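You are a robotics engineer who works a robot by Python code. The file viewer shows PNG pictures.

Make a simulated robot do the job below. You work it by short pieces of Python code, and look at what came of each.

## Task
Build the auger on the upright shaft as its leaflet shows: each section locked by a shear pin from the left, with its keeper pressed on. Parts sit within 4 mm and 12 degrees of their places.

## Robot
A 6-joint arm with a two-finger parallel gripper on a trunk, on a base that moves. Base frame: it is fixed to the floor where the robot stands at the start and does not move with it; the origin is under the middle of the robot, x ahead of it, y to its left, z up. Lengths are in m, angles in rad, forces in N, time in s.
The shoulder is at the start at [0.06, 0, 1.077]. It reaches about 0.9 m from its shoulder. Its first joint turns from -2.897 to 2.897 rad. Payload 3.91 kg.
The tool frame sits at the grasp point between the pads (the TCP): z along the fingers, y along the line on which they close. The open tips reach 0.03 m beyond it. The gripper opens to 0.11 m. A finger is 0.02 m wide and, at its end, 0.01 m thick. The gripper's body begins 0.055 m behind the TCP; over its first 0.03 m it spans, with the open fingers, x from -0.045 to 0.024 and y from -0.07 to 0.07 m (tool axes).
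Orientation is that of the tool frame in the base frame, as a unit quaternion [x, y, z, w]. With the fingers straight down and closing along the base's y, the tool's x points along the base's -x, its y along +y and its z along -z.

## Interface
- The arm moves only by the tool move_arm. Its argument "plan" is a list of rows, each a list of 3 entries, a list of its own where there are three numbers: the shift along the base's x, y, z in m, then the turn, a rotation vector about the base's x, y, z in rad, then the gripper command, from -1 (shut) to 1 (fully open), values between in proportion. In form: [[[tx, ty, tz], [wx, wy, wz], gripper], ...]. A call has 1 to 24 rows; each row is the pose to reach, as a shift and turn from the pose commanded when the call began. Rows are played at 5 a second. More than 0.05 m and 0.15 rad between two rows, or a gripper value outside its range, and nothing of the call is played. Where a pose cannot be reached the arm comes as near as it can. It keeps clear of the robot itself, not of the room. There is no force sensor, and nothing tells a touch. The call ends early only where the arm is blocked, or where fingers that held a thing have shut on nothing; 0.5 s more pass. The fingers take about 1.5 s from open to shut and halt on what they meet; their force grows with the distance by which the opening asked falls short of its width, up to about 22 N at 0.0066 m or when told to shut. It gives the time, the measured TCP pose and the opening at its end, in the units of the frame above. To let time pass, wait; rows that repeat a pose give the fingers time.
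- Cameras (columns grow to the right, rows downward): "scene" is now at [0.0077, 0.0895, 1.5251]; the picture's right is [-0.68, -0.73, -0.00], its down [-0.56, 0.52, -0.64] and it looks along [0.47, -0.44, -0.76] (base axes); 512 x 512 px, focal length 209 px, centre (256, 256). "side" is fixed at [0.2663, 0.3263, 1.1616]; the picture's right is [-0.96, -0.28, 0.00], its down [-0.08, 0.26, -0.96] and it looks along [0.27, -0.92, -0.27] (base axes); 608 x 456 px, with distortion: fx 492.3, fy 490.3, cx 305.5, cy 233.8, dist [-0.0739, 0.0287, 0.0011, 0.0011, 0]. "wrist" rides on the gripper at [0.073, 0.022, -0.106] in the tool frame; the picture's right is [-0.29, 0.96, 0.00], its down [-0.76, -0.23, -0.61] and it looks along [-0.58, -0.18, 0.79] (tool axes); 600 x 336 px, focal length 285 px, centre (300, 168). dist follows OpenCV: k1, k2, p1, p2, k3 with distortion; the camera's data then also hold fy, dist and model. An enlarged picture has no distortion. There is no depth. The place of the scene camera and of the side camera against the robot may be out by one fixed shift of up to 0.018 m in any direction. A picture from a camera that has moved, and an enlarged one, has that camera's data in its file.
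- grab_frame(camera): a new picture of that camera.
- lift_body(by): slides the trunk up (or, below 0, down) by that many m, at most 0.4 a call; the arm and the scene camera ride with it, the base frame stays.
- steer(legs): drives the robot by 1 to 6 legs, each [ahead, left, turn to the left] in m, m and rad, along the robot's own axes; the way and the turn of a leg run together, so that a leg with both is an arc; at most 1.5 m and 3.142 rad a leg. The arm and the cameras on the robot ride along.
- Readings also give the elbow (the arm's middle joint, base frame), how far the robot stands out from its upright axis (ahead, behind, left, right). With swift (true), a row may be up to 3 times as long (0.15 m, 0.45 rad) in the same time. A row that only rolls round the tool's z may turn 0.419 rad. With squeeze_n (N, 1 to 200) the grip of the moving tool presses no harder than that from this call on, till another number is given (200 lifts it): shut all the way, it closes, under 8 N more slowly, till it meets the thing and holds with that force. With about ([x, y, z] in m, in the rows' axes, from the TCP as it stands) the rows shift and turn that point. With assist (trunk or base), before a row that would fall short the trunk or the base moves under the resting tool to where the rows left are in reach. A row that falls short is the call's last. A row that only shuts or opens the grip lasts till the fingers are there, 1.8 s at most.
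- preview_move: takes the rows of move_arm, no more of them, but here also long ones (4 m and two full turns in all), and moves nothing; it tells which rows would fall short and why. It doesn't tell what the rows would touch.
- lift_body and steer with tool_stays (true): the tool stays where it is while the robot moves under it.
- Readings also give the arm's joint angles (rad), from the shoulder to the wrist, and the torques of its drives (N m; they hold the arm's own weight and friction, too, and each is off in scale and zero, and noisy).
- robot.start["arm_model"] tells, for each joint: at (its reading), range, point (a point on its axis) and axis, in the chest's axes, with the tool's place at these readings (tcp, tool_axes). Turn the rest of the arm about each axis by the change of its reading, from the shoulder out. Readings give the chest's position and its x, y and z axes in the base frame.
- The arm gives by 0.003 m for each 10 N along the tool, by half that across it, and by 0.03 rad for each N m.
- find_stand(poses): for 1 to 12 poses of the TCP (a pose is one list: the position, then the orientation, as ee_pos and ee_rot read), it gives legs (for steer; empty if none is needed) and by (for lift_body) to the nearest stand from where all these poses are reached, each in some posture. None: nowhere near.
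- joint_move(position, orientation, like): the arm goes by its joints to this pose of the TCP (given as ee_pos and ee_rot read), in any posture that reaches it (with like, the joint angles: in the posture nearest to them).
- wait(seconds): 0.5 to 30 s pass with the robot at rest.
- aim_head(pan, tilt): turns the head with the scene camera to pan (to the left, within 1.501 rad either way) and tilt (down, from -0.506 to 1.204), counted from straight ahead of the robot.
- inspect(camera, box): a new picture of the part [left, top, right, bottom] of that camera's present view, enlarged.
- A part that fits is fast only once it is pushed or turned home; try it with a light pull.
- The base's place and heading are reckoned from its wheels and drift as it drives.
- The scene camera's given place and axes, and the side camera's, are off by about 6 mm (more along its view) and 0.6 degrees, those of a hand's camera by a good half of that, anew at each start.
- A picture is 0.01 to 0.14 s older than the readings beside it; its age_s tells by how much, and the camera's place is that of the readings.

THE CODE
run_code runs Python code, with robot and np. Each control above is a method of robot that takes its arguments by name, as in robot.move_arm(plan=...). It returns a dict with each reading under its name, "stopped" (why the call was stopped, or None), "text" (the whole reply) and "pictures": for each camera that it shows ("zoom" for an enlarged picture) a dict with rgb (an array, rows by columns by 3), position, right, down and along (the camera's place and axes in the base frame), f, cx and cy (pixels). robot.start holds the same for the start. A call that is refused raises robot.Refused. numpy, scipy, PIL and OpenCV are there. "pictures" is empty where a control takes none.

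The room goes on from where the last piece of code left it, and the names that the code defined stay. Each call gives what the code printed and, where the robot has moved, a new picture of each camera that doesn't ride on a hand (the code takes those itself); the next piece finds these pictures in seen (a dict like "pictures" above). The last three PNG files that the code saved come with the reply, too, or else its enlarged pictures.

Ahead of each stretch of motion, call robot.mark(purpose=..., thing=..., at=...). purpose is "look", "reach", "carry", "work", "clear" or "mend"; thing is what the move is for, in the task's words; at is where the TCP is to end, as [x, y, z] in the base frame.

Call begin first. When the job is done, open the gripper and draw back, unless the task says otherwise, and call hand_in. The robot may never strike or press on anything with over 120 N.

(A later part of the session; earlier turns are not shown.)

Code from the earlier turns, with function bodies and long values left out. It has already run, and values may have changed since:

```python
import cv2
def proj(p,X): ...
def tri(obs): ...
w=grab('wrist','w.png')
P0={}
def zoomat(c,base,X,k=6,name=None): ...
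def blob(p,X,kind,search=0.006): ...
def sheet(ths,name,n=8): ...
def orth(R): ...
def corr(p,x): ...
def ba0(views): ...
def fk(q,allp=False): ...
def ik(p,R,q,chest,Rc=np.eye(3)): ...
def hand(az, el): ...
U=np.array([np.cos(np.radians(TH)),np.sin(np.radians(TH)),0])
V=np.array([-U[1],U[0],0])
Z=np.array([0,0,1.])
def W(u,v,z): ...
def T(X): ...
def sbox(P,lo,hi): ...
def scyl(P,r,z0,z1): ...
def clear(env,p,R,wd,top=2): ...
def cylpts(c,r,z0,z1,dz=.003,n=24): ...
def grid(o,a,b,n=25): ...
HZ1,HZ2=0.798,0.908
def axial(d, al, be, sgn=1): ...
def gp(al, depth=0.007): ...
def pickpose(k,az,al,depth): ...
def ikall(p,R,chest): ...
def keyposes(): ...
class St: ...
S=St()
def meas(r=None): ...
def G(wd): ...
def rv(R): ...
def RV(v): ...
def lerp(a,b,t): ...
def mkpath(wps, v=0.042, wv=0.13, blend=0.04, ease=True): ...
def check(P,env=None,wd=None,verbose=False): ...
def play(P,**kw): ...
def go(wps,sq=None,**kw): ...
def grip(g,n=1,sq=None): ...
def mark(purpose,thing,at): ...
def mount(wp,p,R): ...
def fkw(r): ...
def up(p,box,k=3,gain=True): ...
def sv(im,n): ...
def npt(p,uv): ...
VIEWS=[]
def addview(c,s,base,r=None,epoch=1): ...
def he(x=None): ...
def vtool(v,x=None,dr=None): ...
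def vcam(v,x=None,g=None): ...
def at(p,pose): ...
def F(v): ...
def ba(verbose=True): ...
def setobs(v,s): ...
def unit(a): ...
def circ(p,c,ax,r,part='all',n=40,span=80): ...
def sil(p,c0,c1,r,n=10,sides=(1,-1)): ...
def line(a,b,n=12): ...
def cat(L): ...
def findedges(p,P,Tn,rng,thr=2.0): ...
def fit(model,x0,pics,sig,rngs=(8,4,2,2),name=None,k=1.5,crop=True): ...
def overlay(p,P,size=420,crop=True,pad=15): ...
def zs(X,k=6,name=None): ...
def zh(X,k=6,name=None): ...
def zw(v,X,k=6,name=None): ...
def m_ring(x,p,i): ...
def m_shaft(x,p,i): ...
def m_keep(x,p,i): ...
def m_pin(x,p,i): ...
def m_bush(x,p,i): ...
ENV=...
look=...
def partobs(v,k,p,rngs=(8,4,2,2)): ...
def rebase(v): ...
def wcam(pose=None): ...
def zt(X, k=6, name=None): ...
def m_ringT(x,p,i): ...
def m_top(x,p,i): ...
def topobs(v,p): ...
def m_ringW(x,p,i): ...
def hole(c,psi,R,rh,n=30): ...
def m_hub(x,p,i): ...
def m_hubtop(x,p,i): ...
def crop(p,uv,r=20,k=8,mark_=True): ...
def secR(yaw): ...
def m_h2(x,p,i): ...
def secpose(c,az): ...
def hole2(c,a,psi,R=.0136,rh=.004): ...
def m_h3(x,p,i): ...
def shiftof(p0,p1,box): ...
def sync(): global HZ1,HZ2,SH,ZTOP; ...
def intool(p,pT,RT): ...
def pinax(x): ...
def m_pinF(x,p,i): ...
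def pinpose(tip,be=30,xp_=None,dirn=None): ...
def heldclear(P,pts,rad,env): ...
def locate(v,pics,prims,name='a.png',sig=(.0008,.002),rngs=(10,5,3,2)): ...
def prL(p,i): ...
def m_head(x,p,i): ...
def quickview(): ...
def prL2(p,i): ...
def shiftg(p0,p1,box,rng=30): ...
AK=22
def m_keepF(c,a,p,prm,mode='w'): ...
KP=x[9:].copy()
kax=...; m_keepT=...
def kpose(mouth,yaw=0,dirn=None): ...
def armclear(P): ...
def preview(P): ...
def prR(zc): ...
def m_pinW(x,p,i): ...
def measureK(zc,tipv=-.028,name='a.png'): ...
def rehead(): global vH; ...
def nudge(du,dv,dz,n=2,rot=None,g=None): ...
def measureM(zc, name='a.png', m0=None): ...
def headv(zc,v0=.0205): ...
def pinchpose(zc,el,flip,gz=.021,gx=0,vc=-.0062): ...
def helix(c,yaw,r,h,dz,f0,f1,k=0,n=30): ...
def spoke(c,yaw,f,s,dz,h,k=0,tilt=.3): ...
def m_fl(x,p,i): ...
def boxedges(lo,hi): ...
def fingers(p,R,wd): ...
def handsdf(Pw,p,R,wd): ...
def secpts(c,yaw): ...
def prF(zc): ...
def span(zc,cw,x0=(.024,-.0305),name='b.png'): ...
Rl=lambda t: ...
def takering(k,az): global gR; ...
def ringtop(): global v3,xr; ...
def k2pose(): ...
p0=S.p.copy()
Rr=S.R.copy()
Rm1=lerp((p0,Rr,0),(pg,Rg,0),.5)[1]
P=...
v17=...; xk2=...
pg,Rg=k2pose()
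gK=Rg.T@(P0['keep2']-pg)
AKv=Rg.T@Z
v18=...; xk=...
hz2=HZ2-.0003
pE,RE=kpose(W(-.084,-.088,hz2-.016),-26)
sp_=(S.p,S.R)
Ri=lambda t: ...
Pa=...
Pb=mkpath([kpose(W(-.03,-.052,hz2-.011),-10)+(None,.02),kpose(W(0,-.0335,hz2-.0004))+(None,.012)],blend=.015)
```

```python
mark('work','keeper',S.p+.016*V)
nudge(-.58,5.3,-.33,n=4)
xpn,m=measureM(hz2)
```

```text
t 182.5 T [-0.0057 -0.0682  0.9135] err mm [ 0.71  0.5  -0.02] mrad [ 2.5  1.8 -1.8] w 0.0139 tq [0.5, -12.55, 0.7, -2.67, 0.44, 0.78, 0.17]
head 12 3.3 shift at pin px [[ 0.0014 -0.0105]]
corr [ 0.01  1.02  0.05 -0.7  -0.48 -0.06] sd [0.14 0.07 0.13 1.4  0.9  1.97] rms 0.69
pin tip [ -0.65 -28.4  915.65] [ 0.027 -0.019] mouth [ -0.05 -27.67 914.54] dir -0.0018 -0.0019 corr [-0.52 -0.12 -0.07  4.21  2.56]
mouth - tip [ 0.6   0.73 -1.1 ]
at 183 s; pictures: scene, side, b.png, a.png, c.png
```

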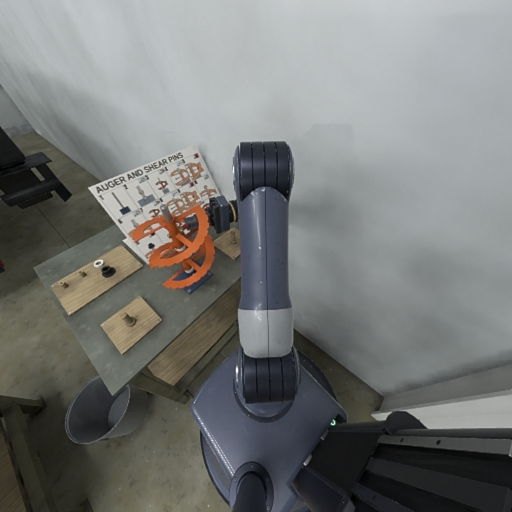

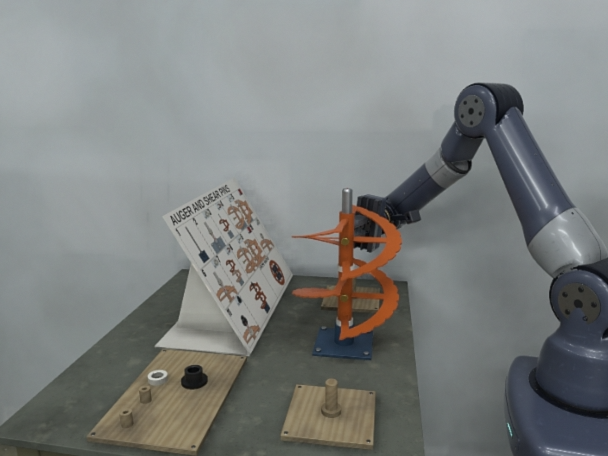

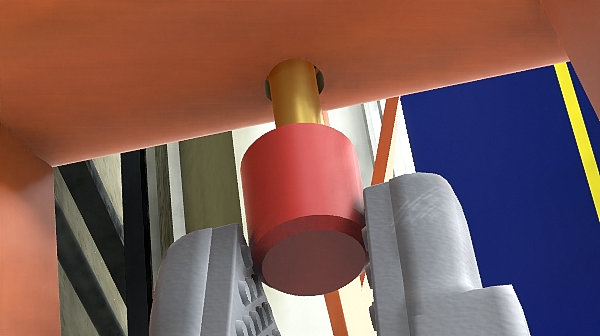

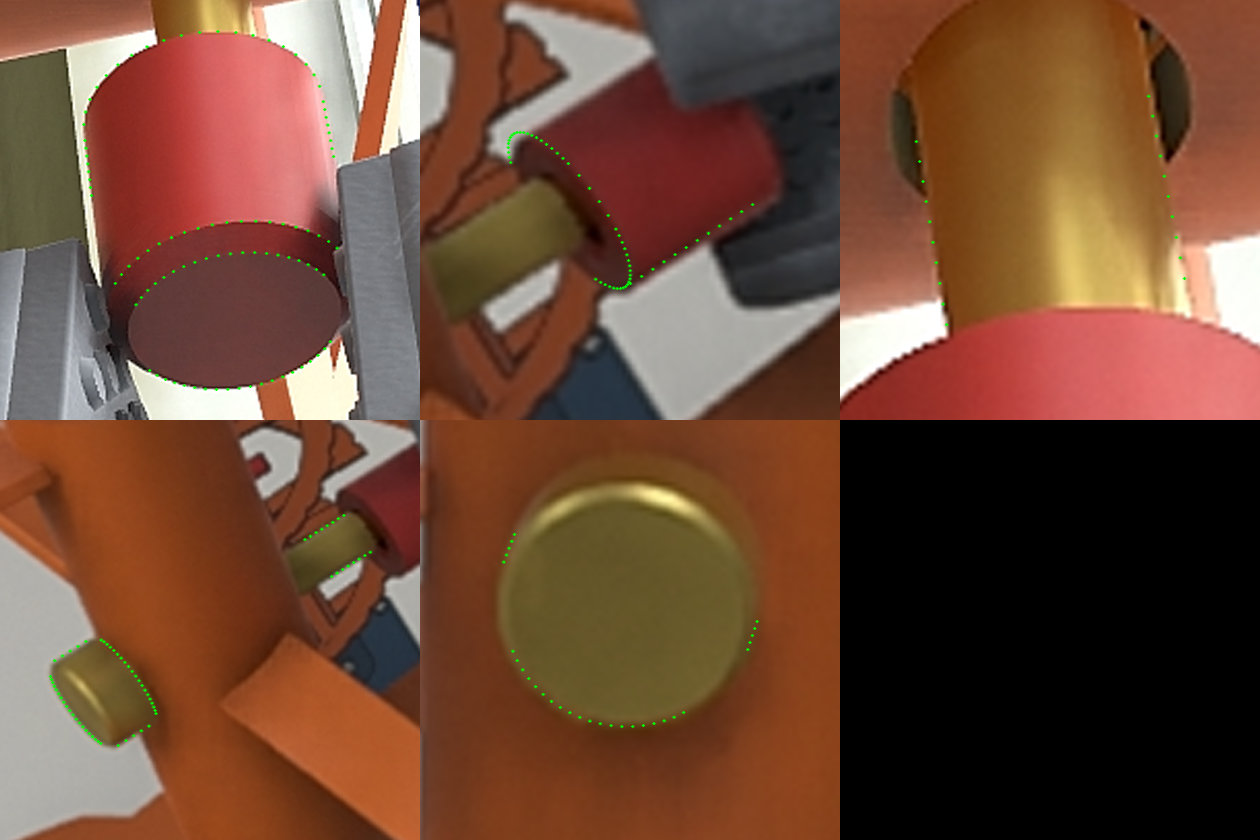

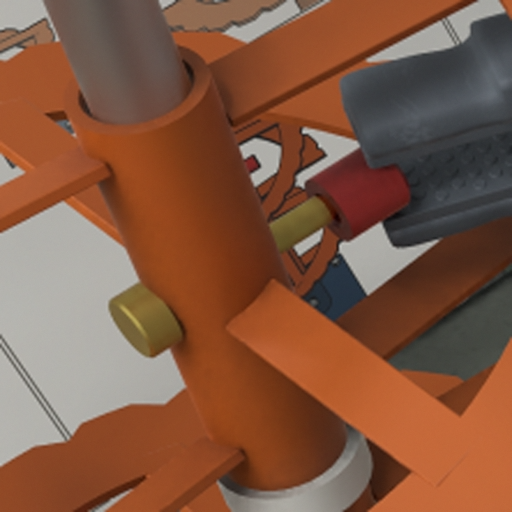

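```python
h0=headv(hz2)
nudge(.42,3.4,.22,n=3)
h1_=headv(hz2); zh(W(0,-.01,hz2),12,'a.png')
if h1_[1]-h0[1]<.0007:
    nudge(.0,7.2,0,n=5); h2_=headv(hz2,.021); zh(W(0,-.01,hz2),12,'b.png'); zt(xk[:3]-kax(xk)*.025,3,'c.png')
```

```text
pin head [  0.58  20.28 914.87] 0.65
t 183.4 T [-0.0068 -0.0661  0.914 ] err mm [-0.68 -0.92  0.26] mrad [ 2.7  3.2 -0.4] w 0.0139 tq [0.68, -12.24, 0.3, -2.3, 0.5, 0.81, 0.15]
pin head [  0.4   21.88 914.94] 0.63
at 183 s; pictures: scene, side, a.png
```

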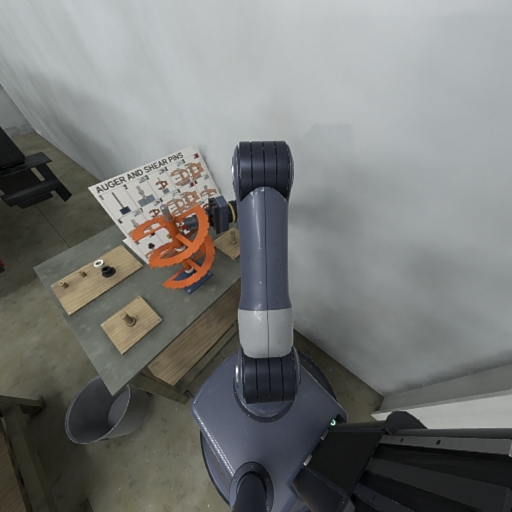

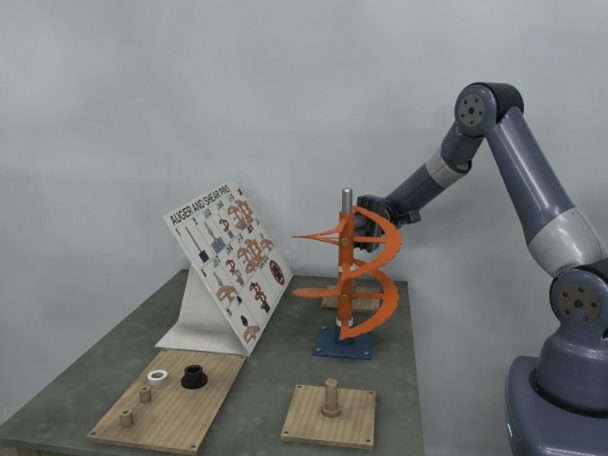

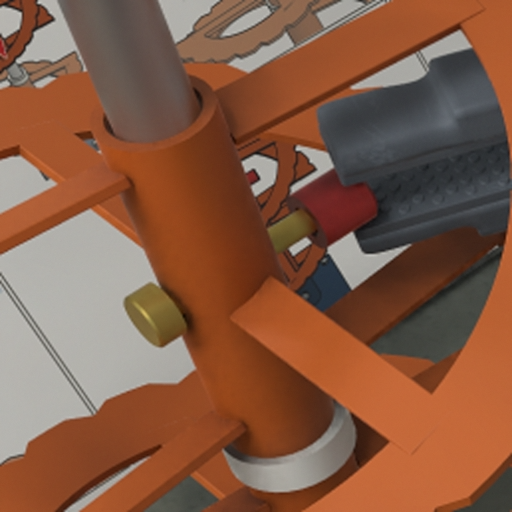

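```python
def rectview(p,c,e1,e2,L1=.03,L2=.022,k=30):
    # picture resampled on the plane through c; k px per mm
    a,b=np.meshgrid(np.arange(int(L1*1000*k))/k/1000-L1/2,np.arange(int(L2*1000*k))/k/1000-L2/2)
    uv=proj(p,c+a.reshape(-1,1)*e1-b.reshape(-1,1)*e2).astype(np.float32).reshape(*a.shape,2); im=cv2.remap(p['rgb'],uv[...,0],uv[...,1],cv2.INTER_CUBIC)
    return im
def ticks(im,k=30):
    im=np.clip(im.astype(float)*1.3,0,255).astype(np.uint8); H,W_=im.shape[:2]
    for i in range(-10,11):
        y=H//2-i*k
        for x in range(0,W_,100): cv2.line(im,(x,y),(x+(10 if i%5 else 20),y),(0,255,255),1)
        cv2.putText(im,str(i),(22,y+4),0,.4,(0,255,255))
    return im
def offs(zc):
    v=quickview(); pT,RT=locate(v,[zw(v,W(0,0,zc-.01),3),zw(v,W(0,0,zc+.085),3)],prR(zc),name='c.png'); cw=wcam((pT,RT))
    c=W(.0004,-.025,zc); ph_=zh(c); pw=at(zoomat('wrist',at(w,cw),c,6),cw); ims=[];raw=[]
    for p in (ph_,pw):
        n=unit(np.cross(V,p['position']-c)); n*=np.sign(n[2]); print('across dir u,z',(n@U).round(2),n[2].round(2)); raw.append(rectview(p,c,-V,n,.04)); ims.append(ticks(raw[-1]))
    sv(ims[0],'a.png'); sv(ims[1],'b.png'); print('mouth by wrist',(T(pT+RT@(xk[:3]-kax(xk)*.016))*1000).round(2)); return raw
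raw=offs(hz2)
```

```text
corr [ 0.02  0.08  0.13  0.36 -2.31 -0.  ] sd [0.14 0.07 0.13 1.4  0.9  1.97] rms 0.61
across dir u,z 0.67 0.74
across dir u,z 0.05 1.0
mouth by wrist [  0.21 -25.41 914.22]
at 183 s; pictures: c.png, a.png, b.png
```

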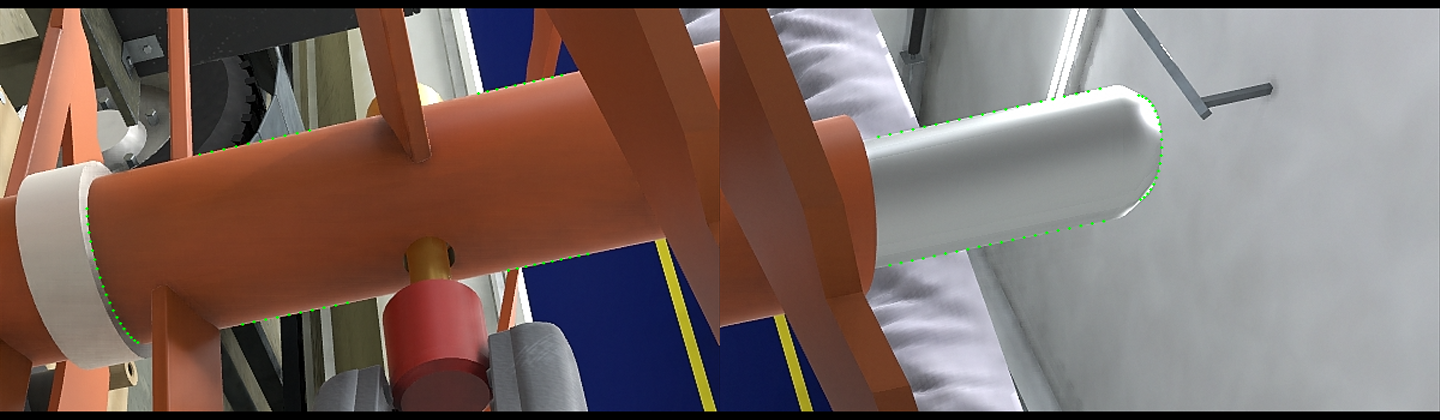

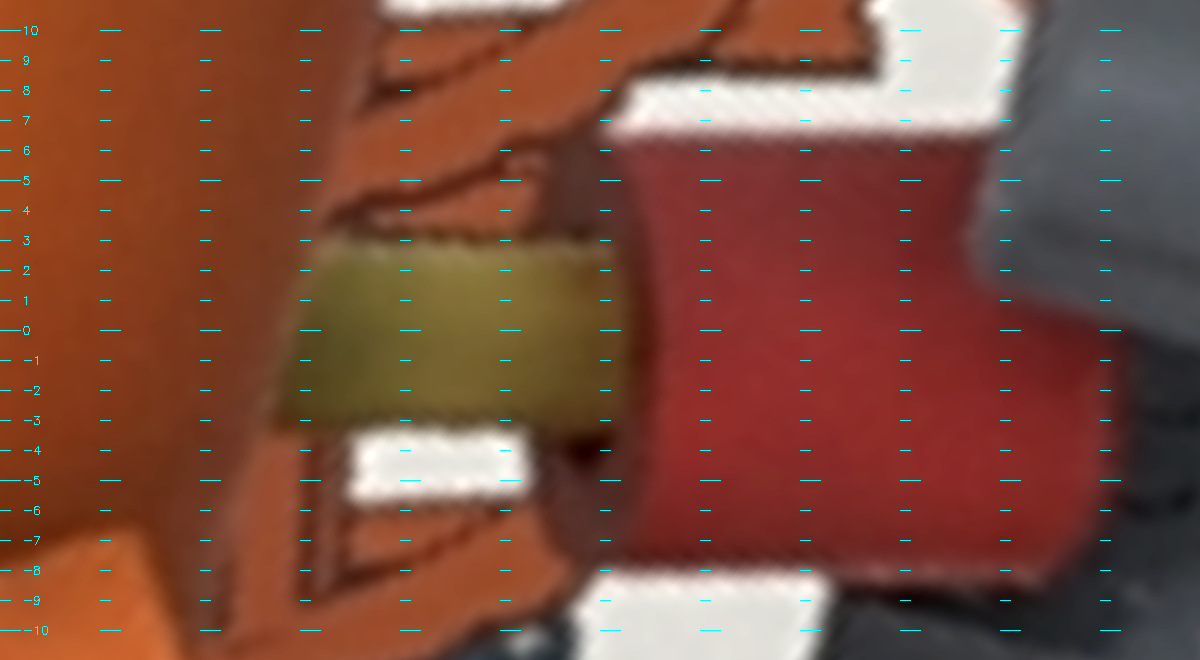

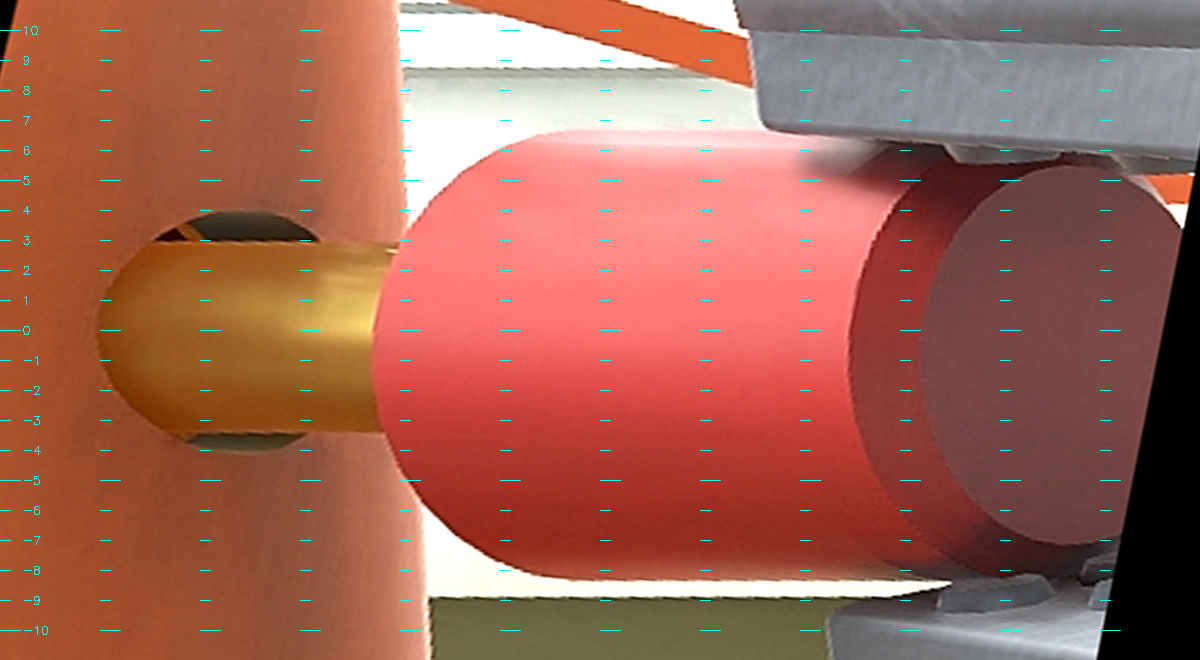

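```python
nudge(.25,0,.55,n=3)
headv(hz2,.022); raw=offs(hz2)
```

```text
t 184.5 T [-0.0049 -0.0648  0.9147] err mm [0.78 0.55 0.41] mrad [ 2.5  1.8 -1.8] w 0.0139 tq [0.29, -12.28, 0.36, -2.33, 0.48, 0.7, 0.14]
pin head [  0.31  22.26 914.93] 0.63
corr [ 0.77  0.29  0.13 -0.5  -0.4  -0.28] sd [0.13 0.07 0.12 1.4  0.9  1.97] rms 0.7
across dir u,z 0.67 0.74
across dir u,z 0.06 1.0
mouth by wrist [  1.88 -24.53 915.43]
at 184 s; pictures: scene, side, c.png, a.png, b.png
```

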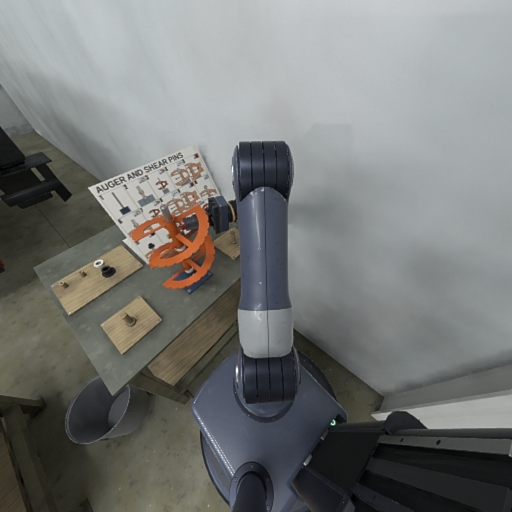

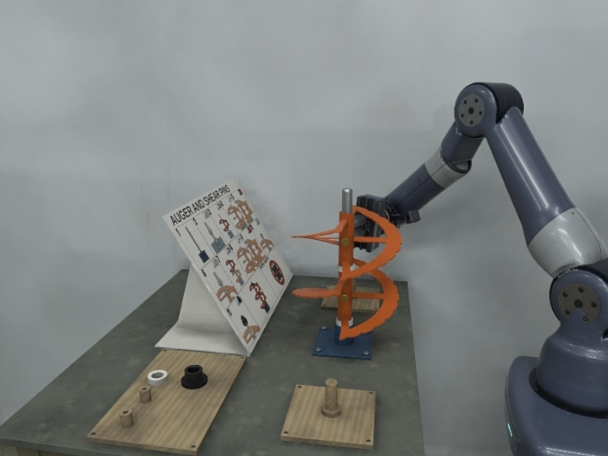

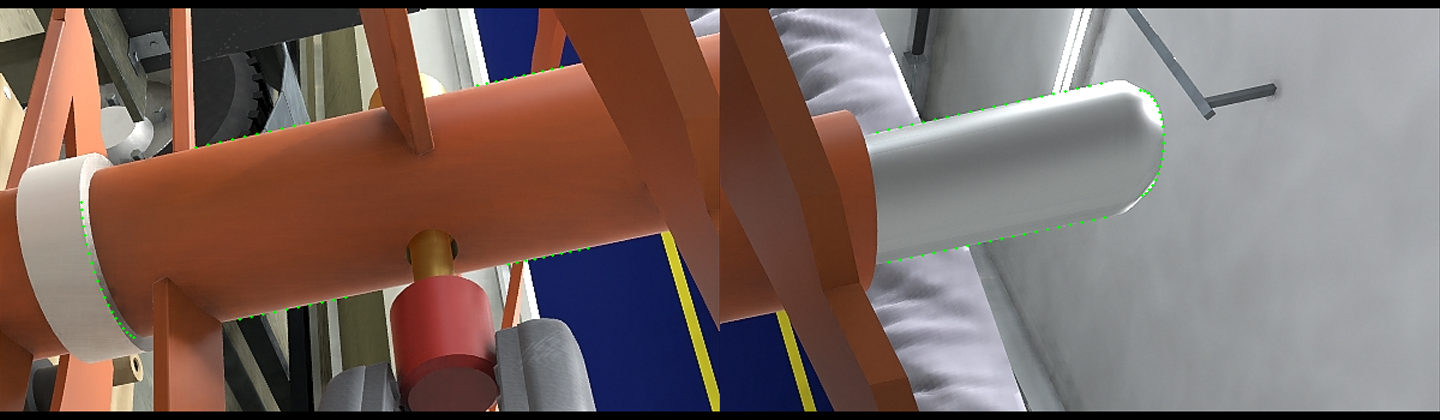

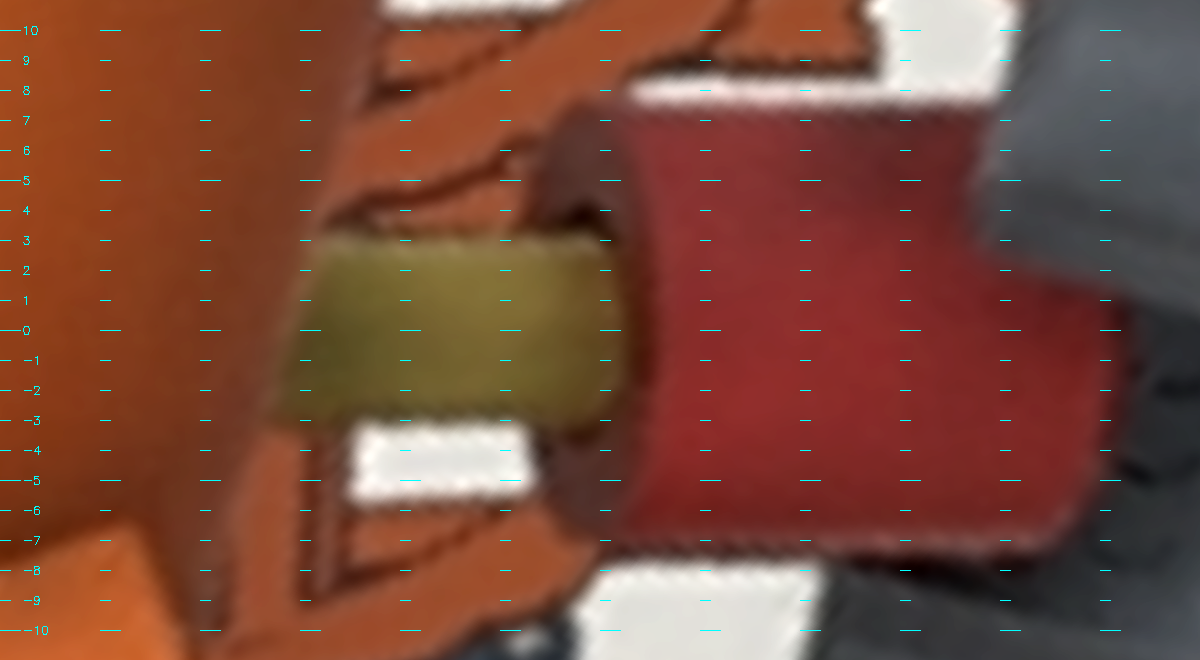

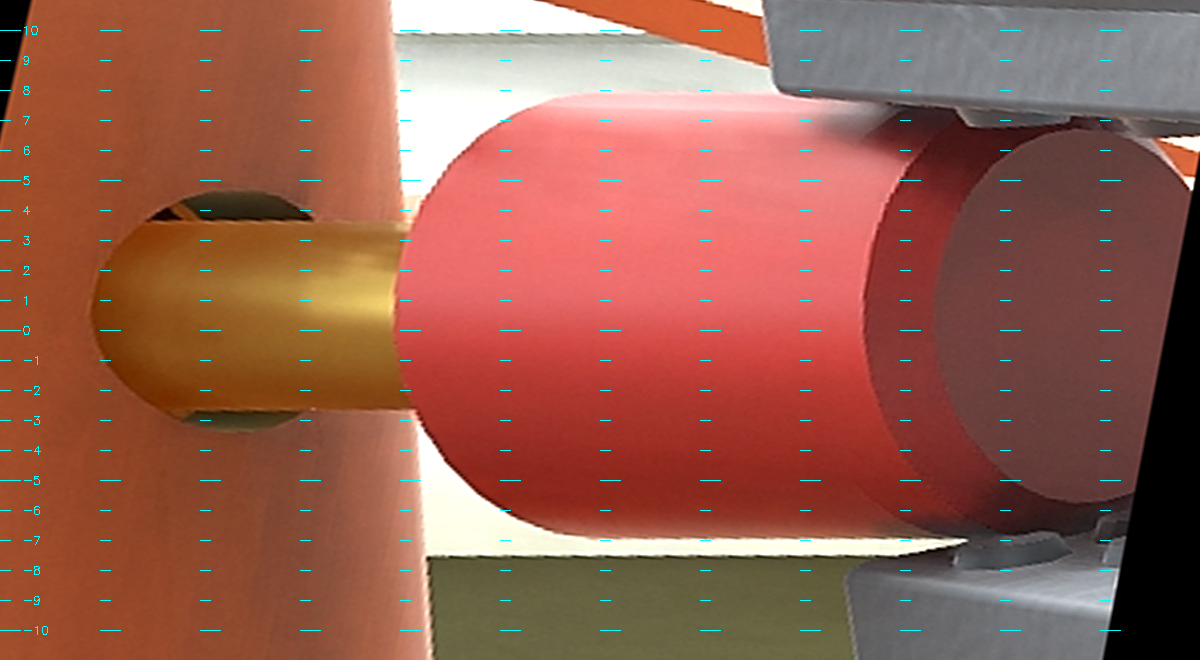

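```python
nudge(-.2,2.5,.12,n=4)
h1_=headv(hz2,.0225); raw=offs(hz2)
```

```text
t 185.5 T [-0.0067 -0.0638  0.9137] err mm [-0.61 -1.11 -0.71] mrad [ 2.5  1.8 -1.8] w 0.0138 tq [0.78, -12.95, 0.68, -1.86, 0.5, 0.77, 0.14]
pin head [  0.32  22.36 914.9 ] 0.61
corr [-0.42  0.44  0.78  1.   -1.82  0.2 ] sd [0.13 0.06 0.12 1.36 0.91 1.98] rms 0.59
across dir u,z 0.67 0.74
across dir u,z 0.06 1.0
mouth by wrist [  0.15 -23.06 915.09]
at 186 s; pictures: scene, side, c.png, a.png, b.png
```

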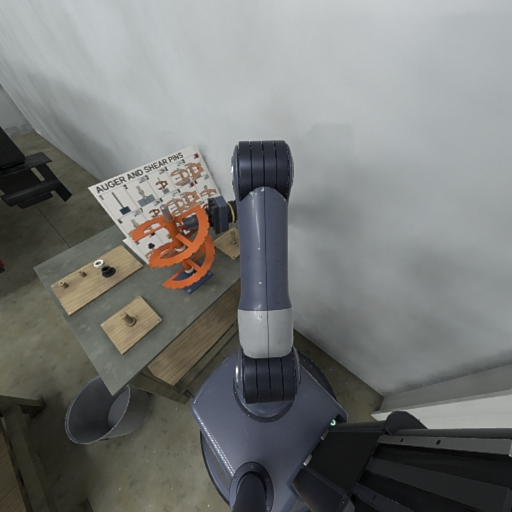

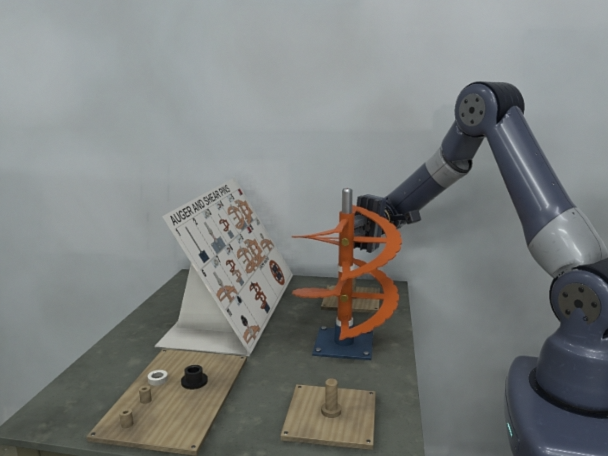

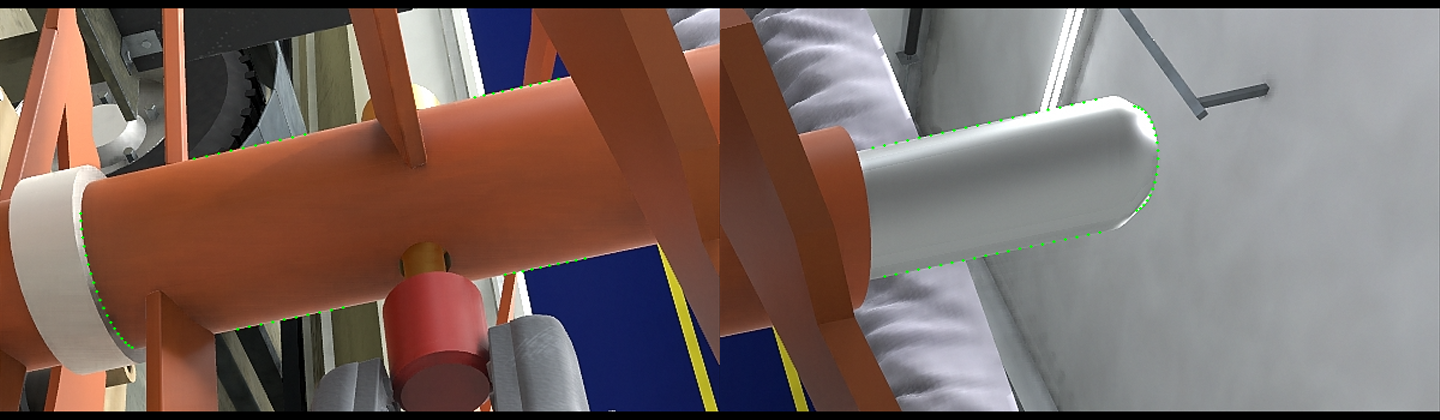

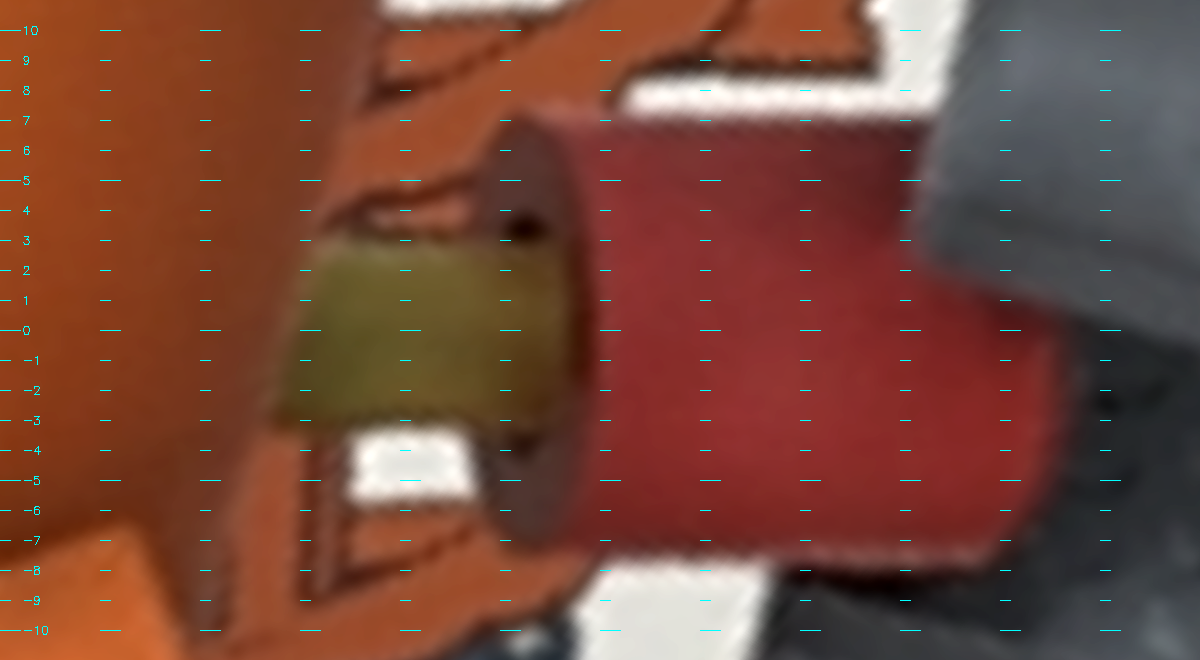

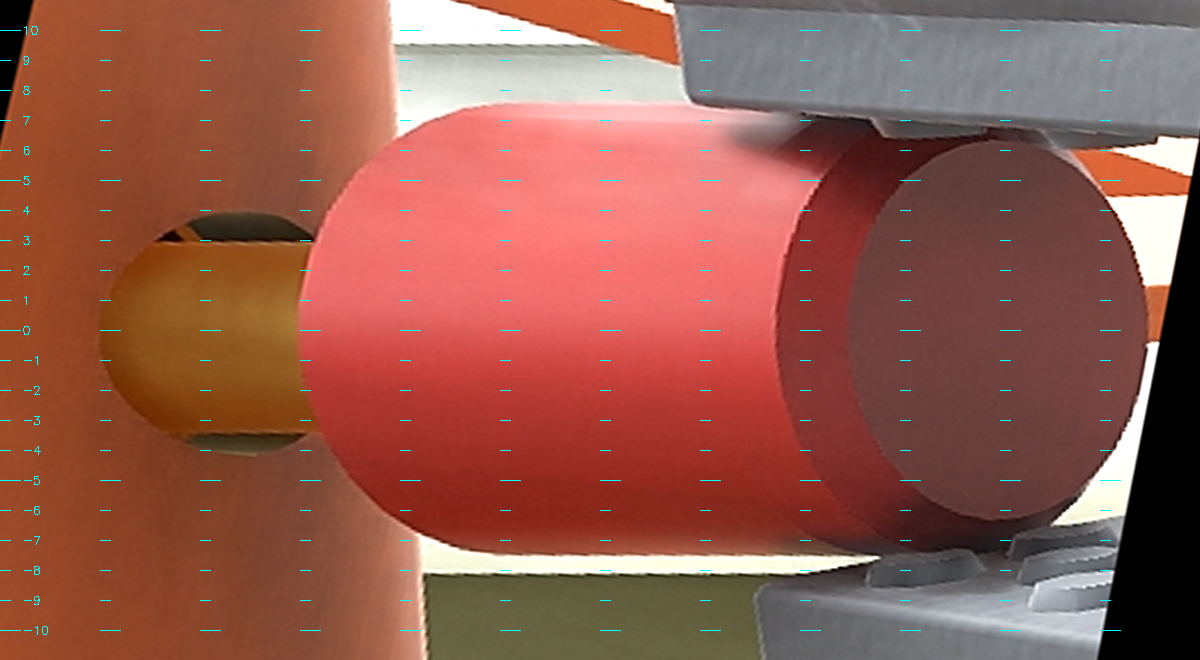

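```python
nudge(.1,7.9,-.15,n=7)
h1_=headv(hz2,.023); raw=offs(hz2); zh(W(0,-.01,hz2),12,'c.png');
```

```text
t 187.3 T [-0.0058 -0.0555  0.9152] err mm [ 0.1  -0.66  0.94] mrad [-0.3  2.1 -2. ] w 0.0138 tq [0.66, -12.06, 0.84, -2.37, 0.48, 0.8, 0.25]
pin head [ -0.26  23.49 914.84] 0.68
corr [-0.01 -0.01 -0.9   0.69 -0.28  0.  ] sd [0.12 0.06 0.11 1.29 0.93 1.98] rms 0.57
across dir u,z 0.67 0.74
across dir u,z 0.06 1.0
mouth by wrist [  0.8  -15.26 915.14]
at 187 s; pictures: scene, side, a.png, b.png, c.png
```

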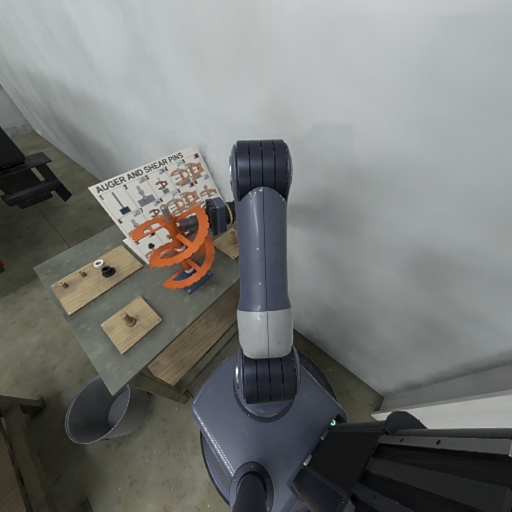

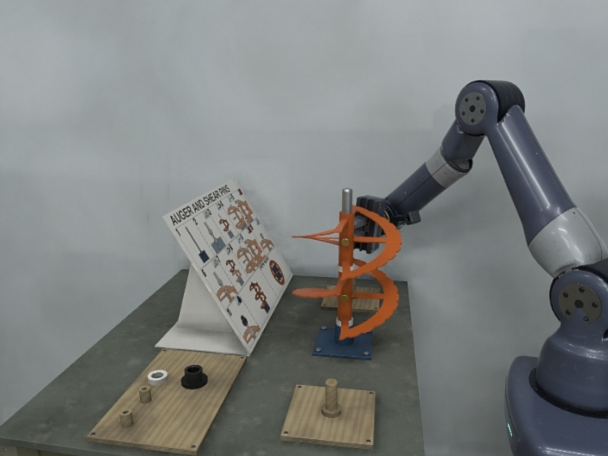

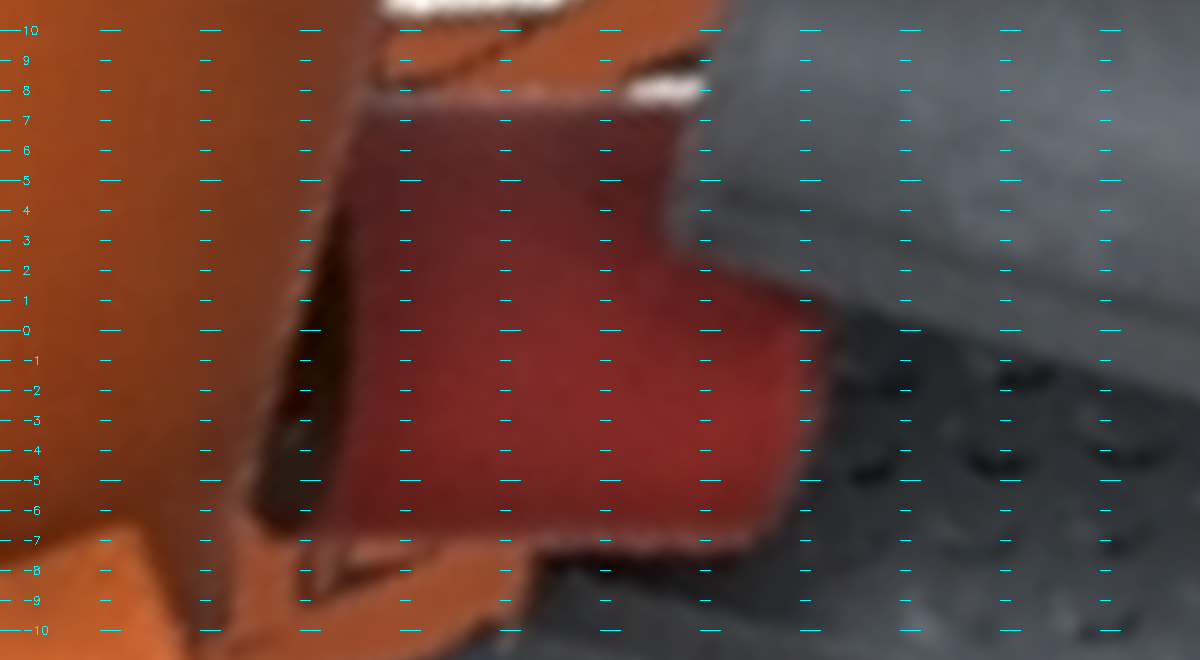

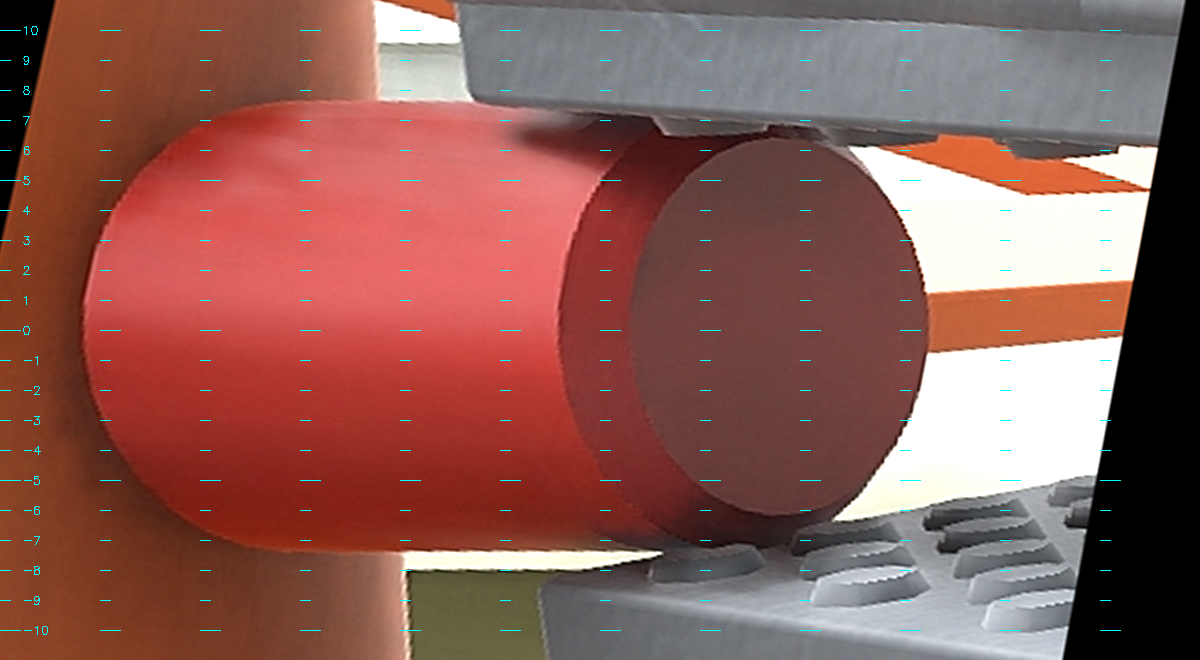

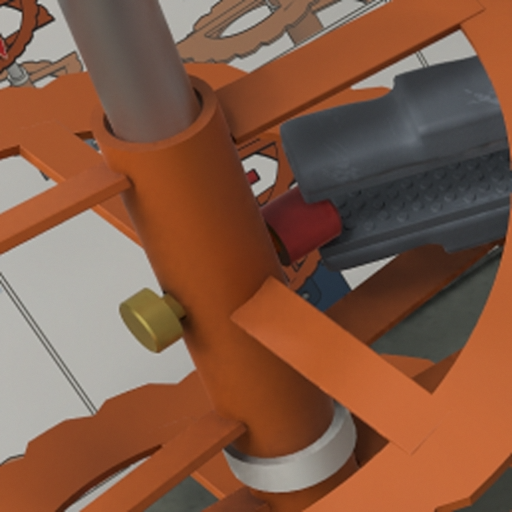

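```python
S.p=S.p+(W(.0008,-.0152,hz2+.0003)-(S.p+S.R@(xk[:3]-kax(xk)*.016)))
E2={k:v for k,v in ENV.items() if k!='pinU'}
pq,Rq=pinchpose(hz2,46,0,.023,.001,-.0040); pE2,RE2=kpose(W(-.086,-.086,hz2-.016),-28)
p0=S.p.copy(); R0=S.R.copy(); S.g=G(.020)
Px=mkpath([(p0-.016*V-.001*Z,R0,None,.012),kpose(W(-.03,-.053,hz2-.013),-10)+(None,.025),(pE2,RE2,None,.03),(W(-.12,-.105,.985),lerp((p0,RE2,0),(p0,Rq,0),.3)[1],G(.04)),(W(-.07,-.03,1.005),lerp((p0,RE2,0),(p0,Rq,0),.9)[1],G(.065)),(pq-.04*Rq[:,2],Rq,None,.02)],blend=.02)
S.g=-1
if check(Px,E2,verbose=True) and preview(Px):
    mark('clear','keeper',pE2)
    play([(p0,R0,G(.020))]+Px[:6]); zh(W(0,-.01,hz2),12,'c.png')
    mark('reach','keeper',pq); play(Px[6:])
    v=quickview(); pT,RT=locate(v,[zw(v,W(0,0,hz2+.035),2.4)],prF(hz2)); print((pT-S.p)*1000)
    x=span(hz2,wcam((pT,RT)),(.0235,-.031))
```

```text
0 [-0.005  -0.0614  0.9142] [ 0.6836  0.778   1.493   1.3202  1.9174 -0.8329] 0.0 (5.6, 'sec2', 'fing', 0)
1 [-0.0109 -0.0736  0.9117] [ 0.7152  0.7826  1.4943  1.315   1.9192 -0.8399] 0.0 (9.7, 'sec2', 'fing', 1)
2 [-0.0296 -0.0847  0.9056] [ 0.7772  0.7579  1.5706  1.3157  1.8886 -0.8878] 0.0 (11.5, 'sec2', 'fing', 2)
3 [-0.0528 -0.0957  0.9011] [ 0.8537  0.7224  1.6641  1.3223  1.8527 -0.9407] 0.0 (14.6, 'sec2', 'fing', 3)
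4 [-0.0793 -0.1065  0.8996] [ 0.9434  0.6772  1.7641  1.3346  1.8179 -0.9902] 0.0 (15.8, 'sec2', 'tip', 4)
5 [-0.1052 -0.1161  0.9027] [ 1.0351  0.6183  1.8503  1.3395  1.7825 -1.031 ] 0.0 (28.4, 'sec2', 'tip', 5)
6 [-0.1132 -0.1147  0.9249] [ 1.057   0.5036  1.8634  1.3058  1.7396 -1.0234] 0.0 (29.6, 'sec2', 'tip', 6)
7 [-0.1158 -0.1109  0.9484] [ 1.0563  0.3962  1.8503  1.2654  1.7046 -1.0017] 0.0 (33.7, 'sec2', 'tip', 7)
8 [-0.1181 -0.1069  0.9711] [ 1.0512  0.2967  1.8295  1.2221  1.6723 -0.9792] 0.0 (35.8, 'sec2', 'tip', 8)
9 [-0.1157 -0.0997  0.9834] [ 1.0262  0.2178  1.8211  1.1808  1.617  -0.9807] 0.0 (35.2, 'sec2', 'tip', 9)
10 [-0.1102 -0.0903  0.9889] [ 0.9845  0.1498  1.8243  1.1395  1.5413 -0.9934] 0.0 (30.4, 'sec2', 'tip', 10)
11 [-0.1035 -0.0802  0.9916] [ 0.9307  0.0863  1.8326  1.0949  1.453  -1.004 ] 0.0 (24.5, 'sec2', 'tip', 11)
12 [-0.0967 -0.07    0.9943] [ 0.8679  0.0249  1.8405  1.043   1.3585 -1.0043] 0.0 (19.9, 'sec2', 'tip', 12)
13 [-0.0899 -0.0599  0.997 ] [ 0.7948 -0.033   1.8475  0.9798  1.2582 -0.9916] 0.0 (17.9, 'sec2', 'tip', 13)
14 [-0.0831 -0.0497  0.9997] [ 0.7099 -0.086   1.8534  0.9005  1.1527 -0.9621] 0.0 (19.7, 'sec2', 'tip', 14)
15 [-0.076  -0.0393  1.0016] [ 0.611  -0.1313  1.8596  0.7992  1.0413 -0.9112] 0.0 (23.5, 'sec2', 'tip', 15)
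16 [-0.0665 -0.0271  0.9972] [ 0.4876 -0.1606  1.878   0.6704  0.9076 -0.834 ] 0.0 (22.1, 'sec2', 'tip', 16)
17 [-0.0564 -0.0169  0.9828] [ 0.3915 -0.1553  1.9115  0.5859  0.7896 -0.7758] 0.0 (9.7, 'sec2', 'tip', 17)
18 [-0.0475 -0.0083  0.9682] [ 0.3136 -0.1389  1.941   0.5123  0.6897 -0.7173] 0.0 (8.0, 'sec2', 'tip', 18)
19 [-0.043  -0.004   0.9609] [ 0.275  -0.1281  1.9544  0.4689  0.6411 -0.6801] 0.0 (5.9, 'sec2', 'tip', 19)
rows 20 ikerr 0.0 max dq [0.12 0.11 0.1  0.13 0.13 0.08] margin [1.81 1.28 0.7  1.52 0.09 1.97] end [ 0.27 -0.13  1.95  0.47  0.64 -0.68] [(5.6, 'sec2', 'fing', 0), (5.9, 'sec2', 'tip', 19), (8.0, 'sec2', 'tip', 18)]
every row is in reach
t 189.5 T [-0.1075 -0.1149  0.9034] err mm [-2.43  0.9   0.72] mrad [-1.2  0.6 -2.2] w 0.0201 tq [0.68, -8.95, 0.74, -1.47, 0.3, 0.91, 0.18]
t 192.8 T [-0.0439 -0.0028  0.96  ] err mm [-1.03  1.07 -0.94] mrad [ 7.5 -1.9 -1.9] w 0.065 tq [0.28, -1.34, 1.05, -4.49, -0.02, -0.72, 0.25]
corr [-1.27 -0.56  1.24 -2.49 -0.09 -0.07] sd [0.27 0.09 0.07 0.87 1.94 1.99] rms 0.68
[-1.3552  0.3051  0.3797]
head,keeper end [ 23.51 -30.6    0.06  -0.47  -0.24] span 54.11
at 193 s; pictures: scene, side, c.png, a.png, b.png
```

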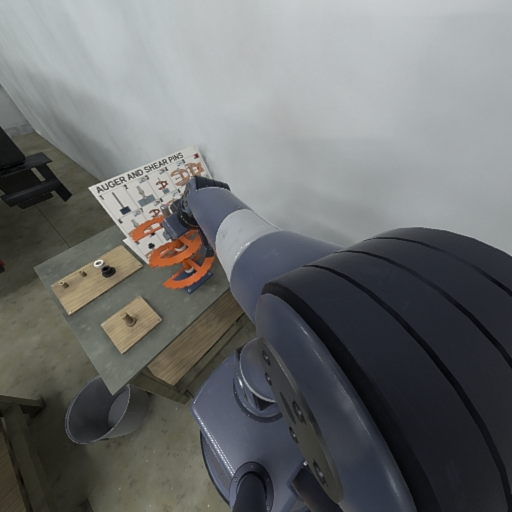

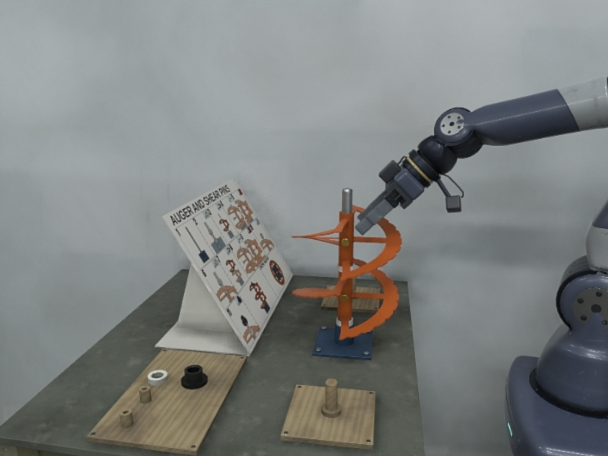

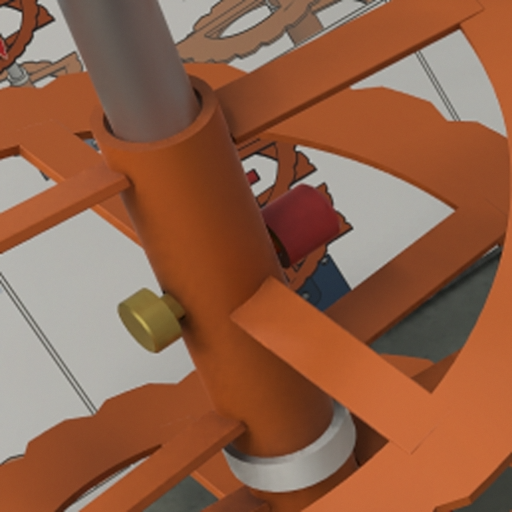

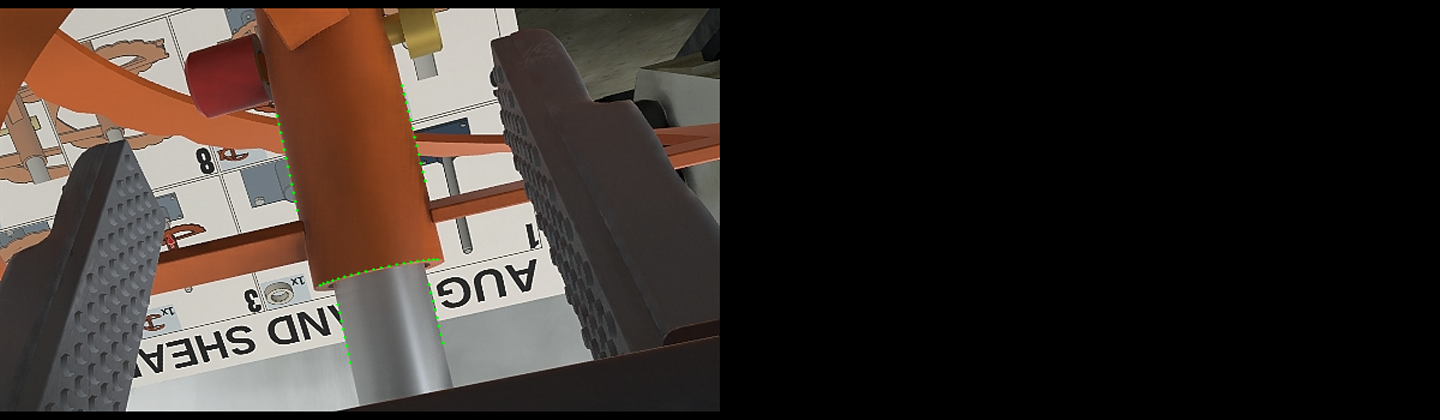

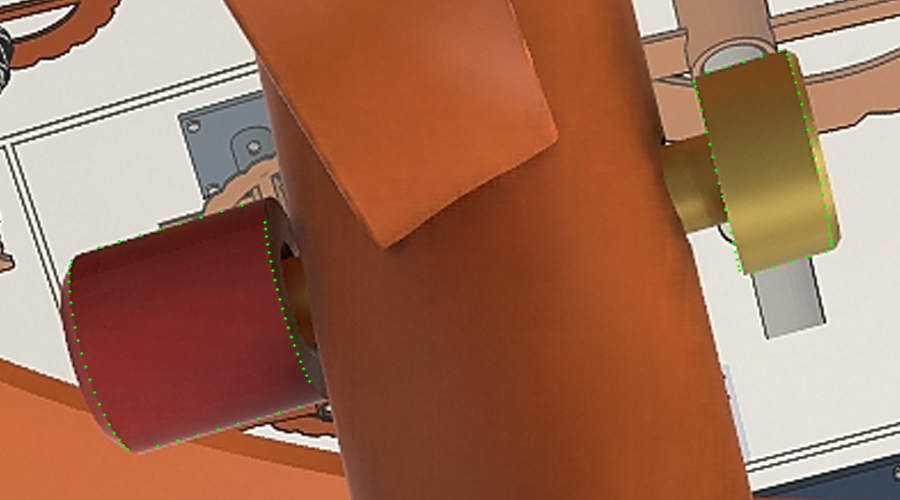

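```python
S.p=pT
pq,Rq=pinchpose(hz2,46,0,.023,.001,-.0035); pq2,_=pinchpose(hz2,46,0,.023,.001,-.0058)
P=mkpath([(pq,Rq)],v=.012)+[(pq2,Rq,G(.062))]
if check(P,E2) and play(P):
    mark('work','keeper',pq2)
    play([(pq2,Rq,-1)]*2)
    zt([0,0,.023],2.6,'c.png')
    if S.r['width']<.0522:
        mark('clear','keeper',pq-.06*Rq[:,2]); play([(pq2,Rq,G(.061))])
        v=quickview(); pT,RT=locate(v,[zw(v,W(0,0,hz2+.02),2.4)],lambda p,i:[sil(p,W(0,0,hz2+.012),W(0,0,hz2+.033),.0136,12)]); print((pT-S.p)*1000)
        x=span(hz2,wcam((pT,RT)),(.0205,-.0322))
```

```text
rows 6 ikerr 0.0 max dq [0.01 0.03 0.   0.01 0.03 0.01] margin [2.58 1.34 0.69 2.33 1.37 2.26] end [ 0.25 -0.    1.95  0.53  0.52 -0.75] [(5.6, 'sec2', 'fing', 4), (5.6, 'sec2', 'fing', 5), (5.7, 'sec2', 'fing', 3)]
t 194.5 T [-0.0163 -0.0057  0.9326] err mm [-1.02  0.01  0.43] mrad [ 0.7  5.9 -2.2] w 0.062 tq [0.58, -4.13, 0.69, -3.86, 0.01, -0.65, 0.22]
t 199.9 T [-0.0162 -0.0052  0.9326] err mm [-1.02  0.51  0.43] mrad [ 0.8  4.  -2.2] w 0.0519 tq [1.33, -3.61, 0.67, -4.14, 0.06, -0.65, 0.15]
t 201.2 T [-0.0168 -0.005   0.9312] err mm [-1.62  0.61 -0.97] mrad [-1.1  3.9 -3. ] w 0.0611 tq [0.84, -3.27, 0.69, -4.43, -0.04, -0.63, 0.25]
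corr [-0.35  0.96 -0.   -0.54 -0.11  0.1 ] sd [0.18 0.04 0.8  1.64 1.99 2.  ] rms 0.45
[-0.8673  0.9297 -1.0695]
head,keeper end [ 20.68 -31.01  -0.88   0.82  -0.72] span 51.69
at 201 s; pictures: scene, side, c.png, a.png, b.png
```

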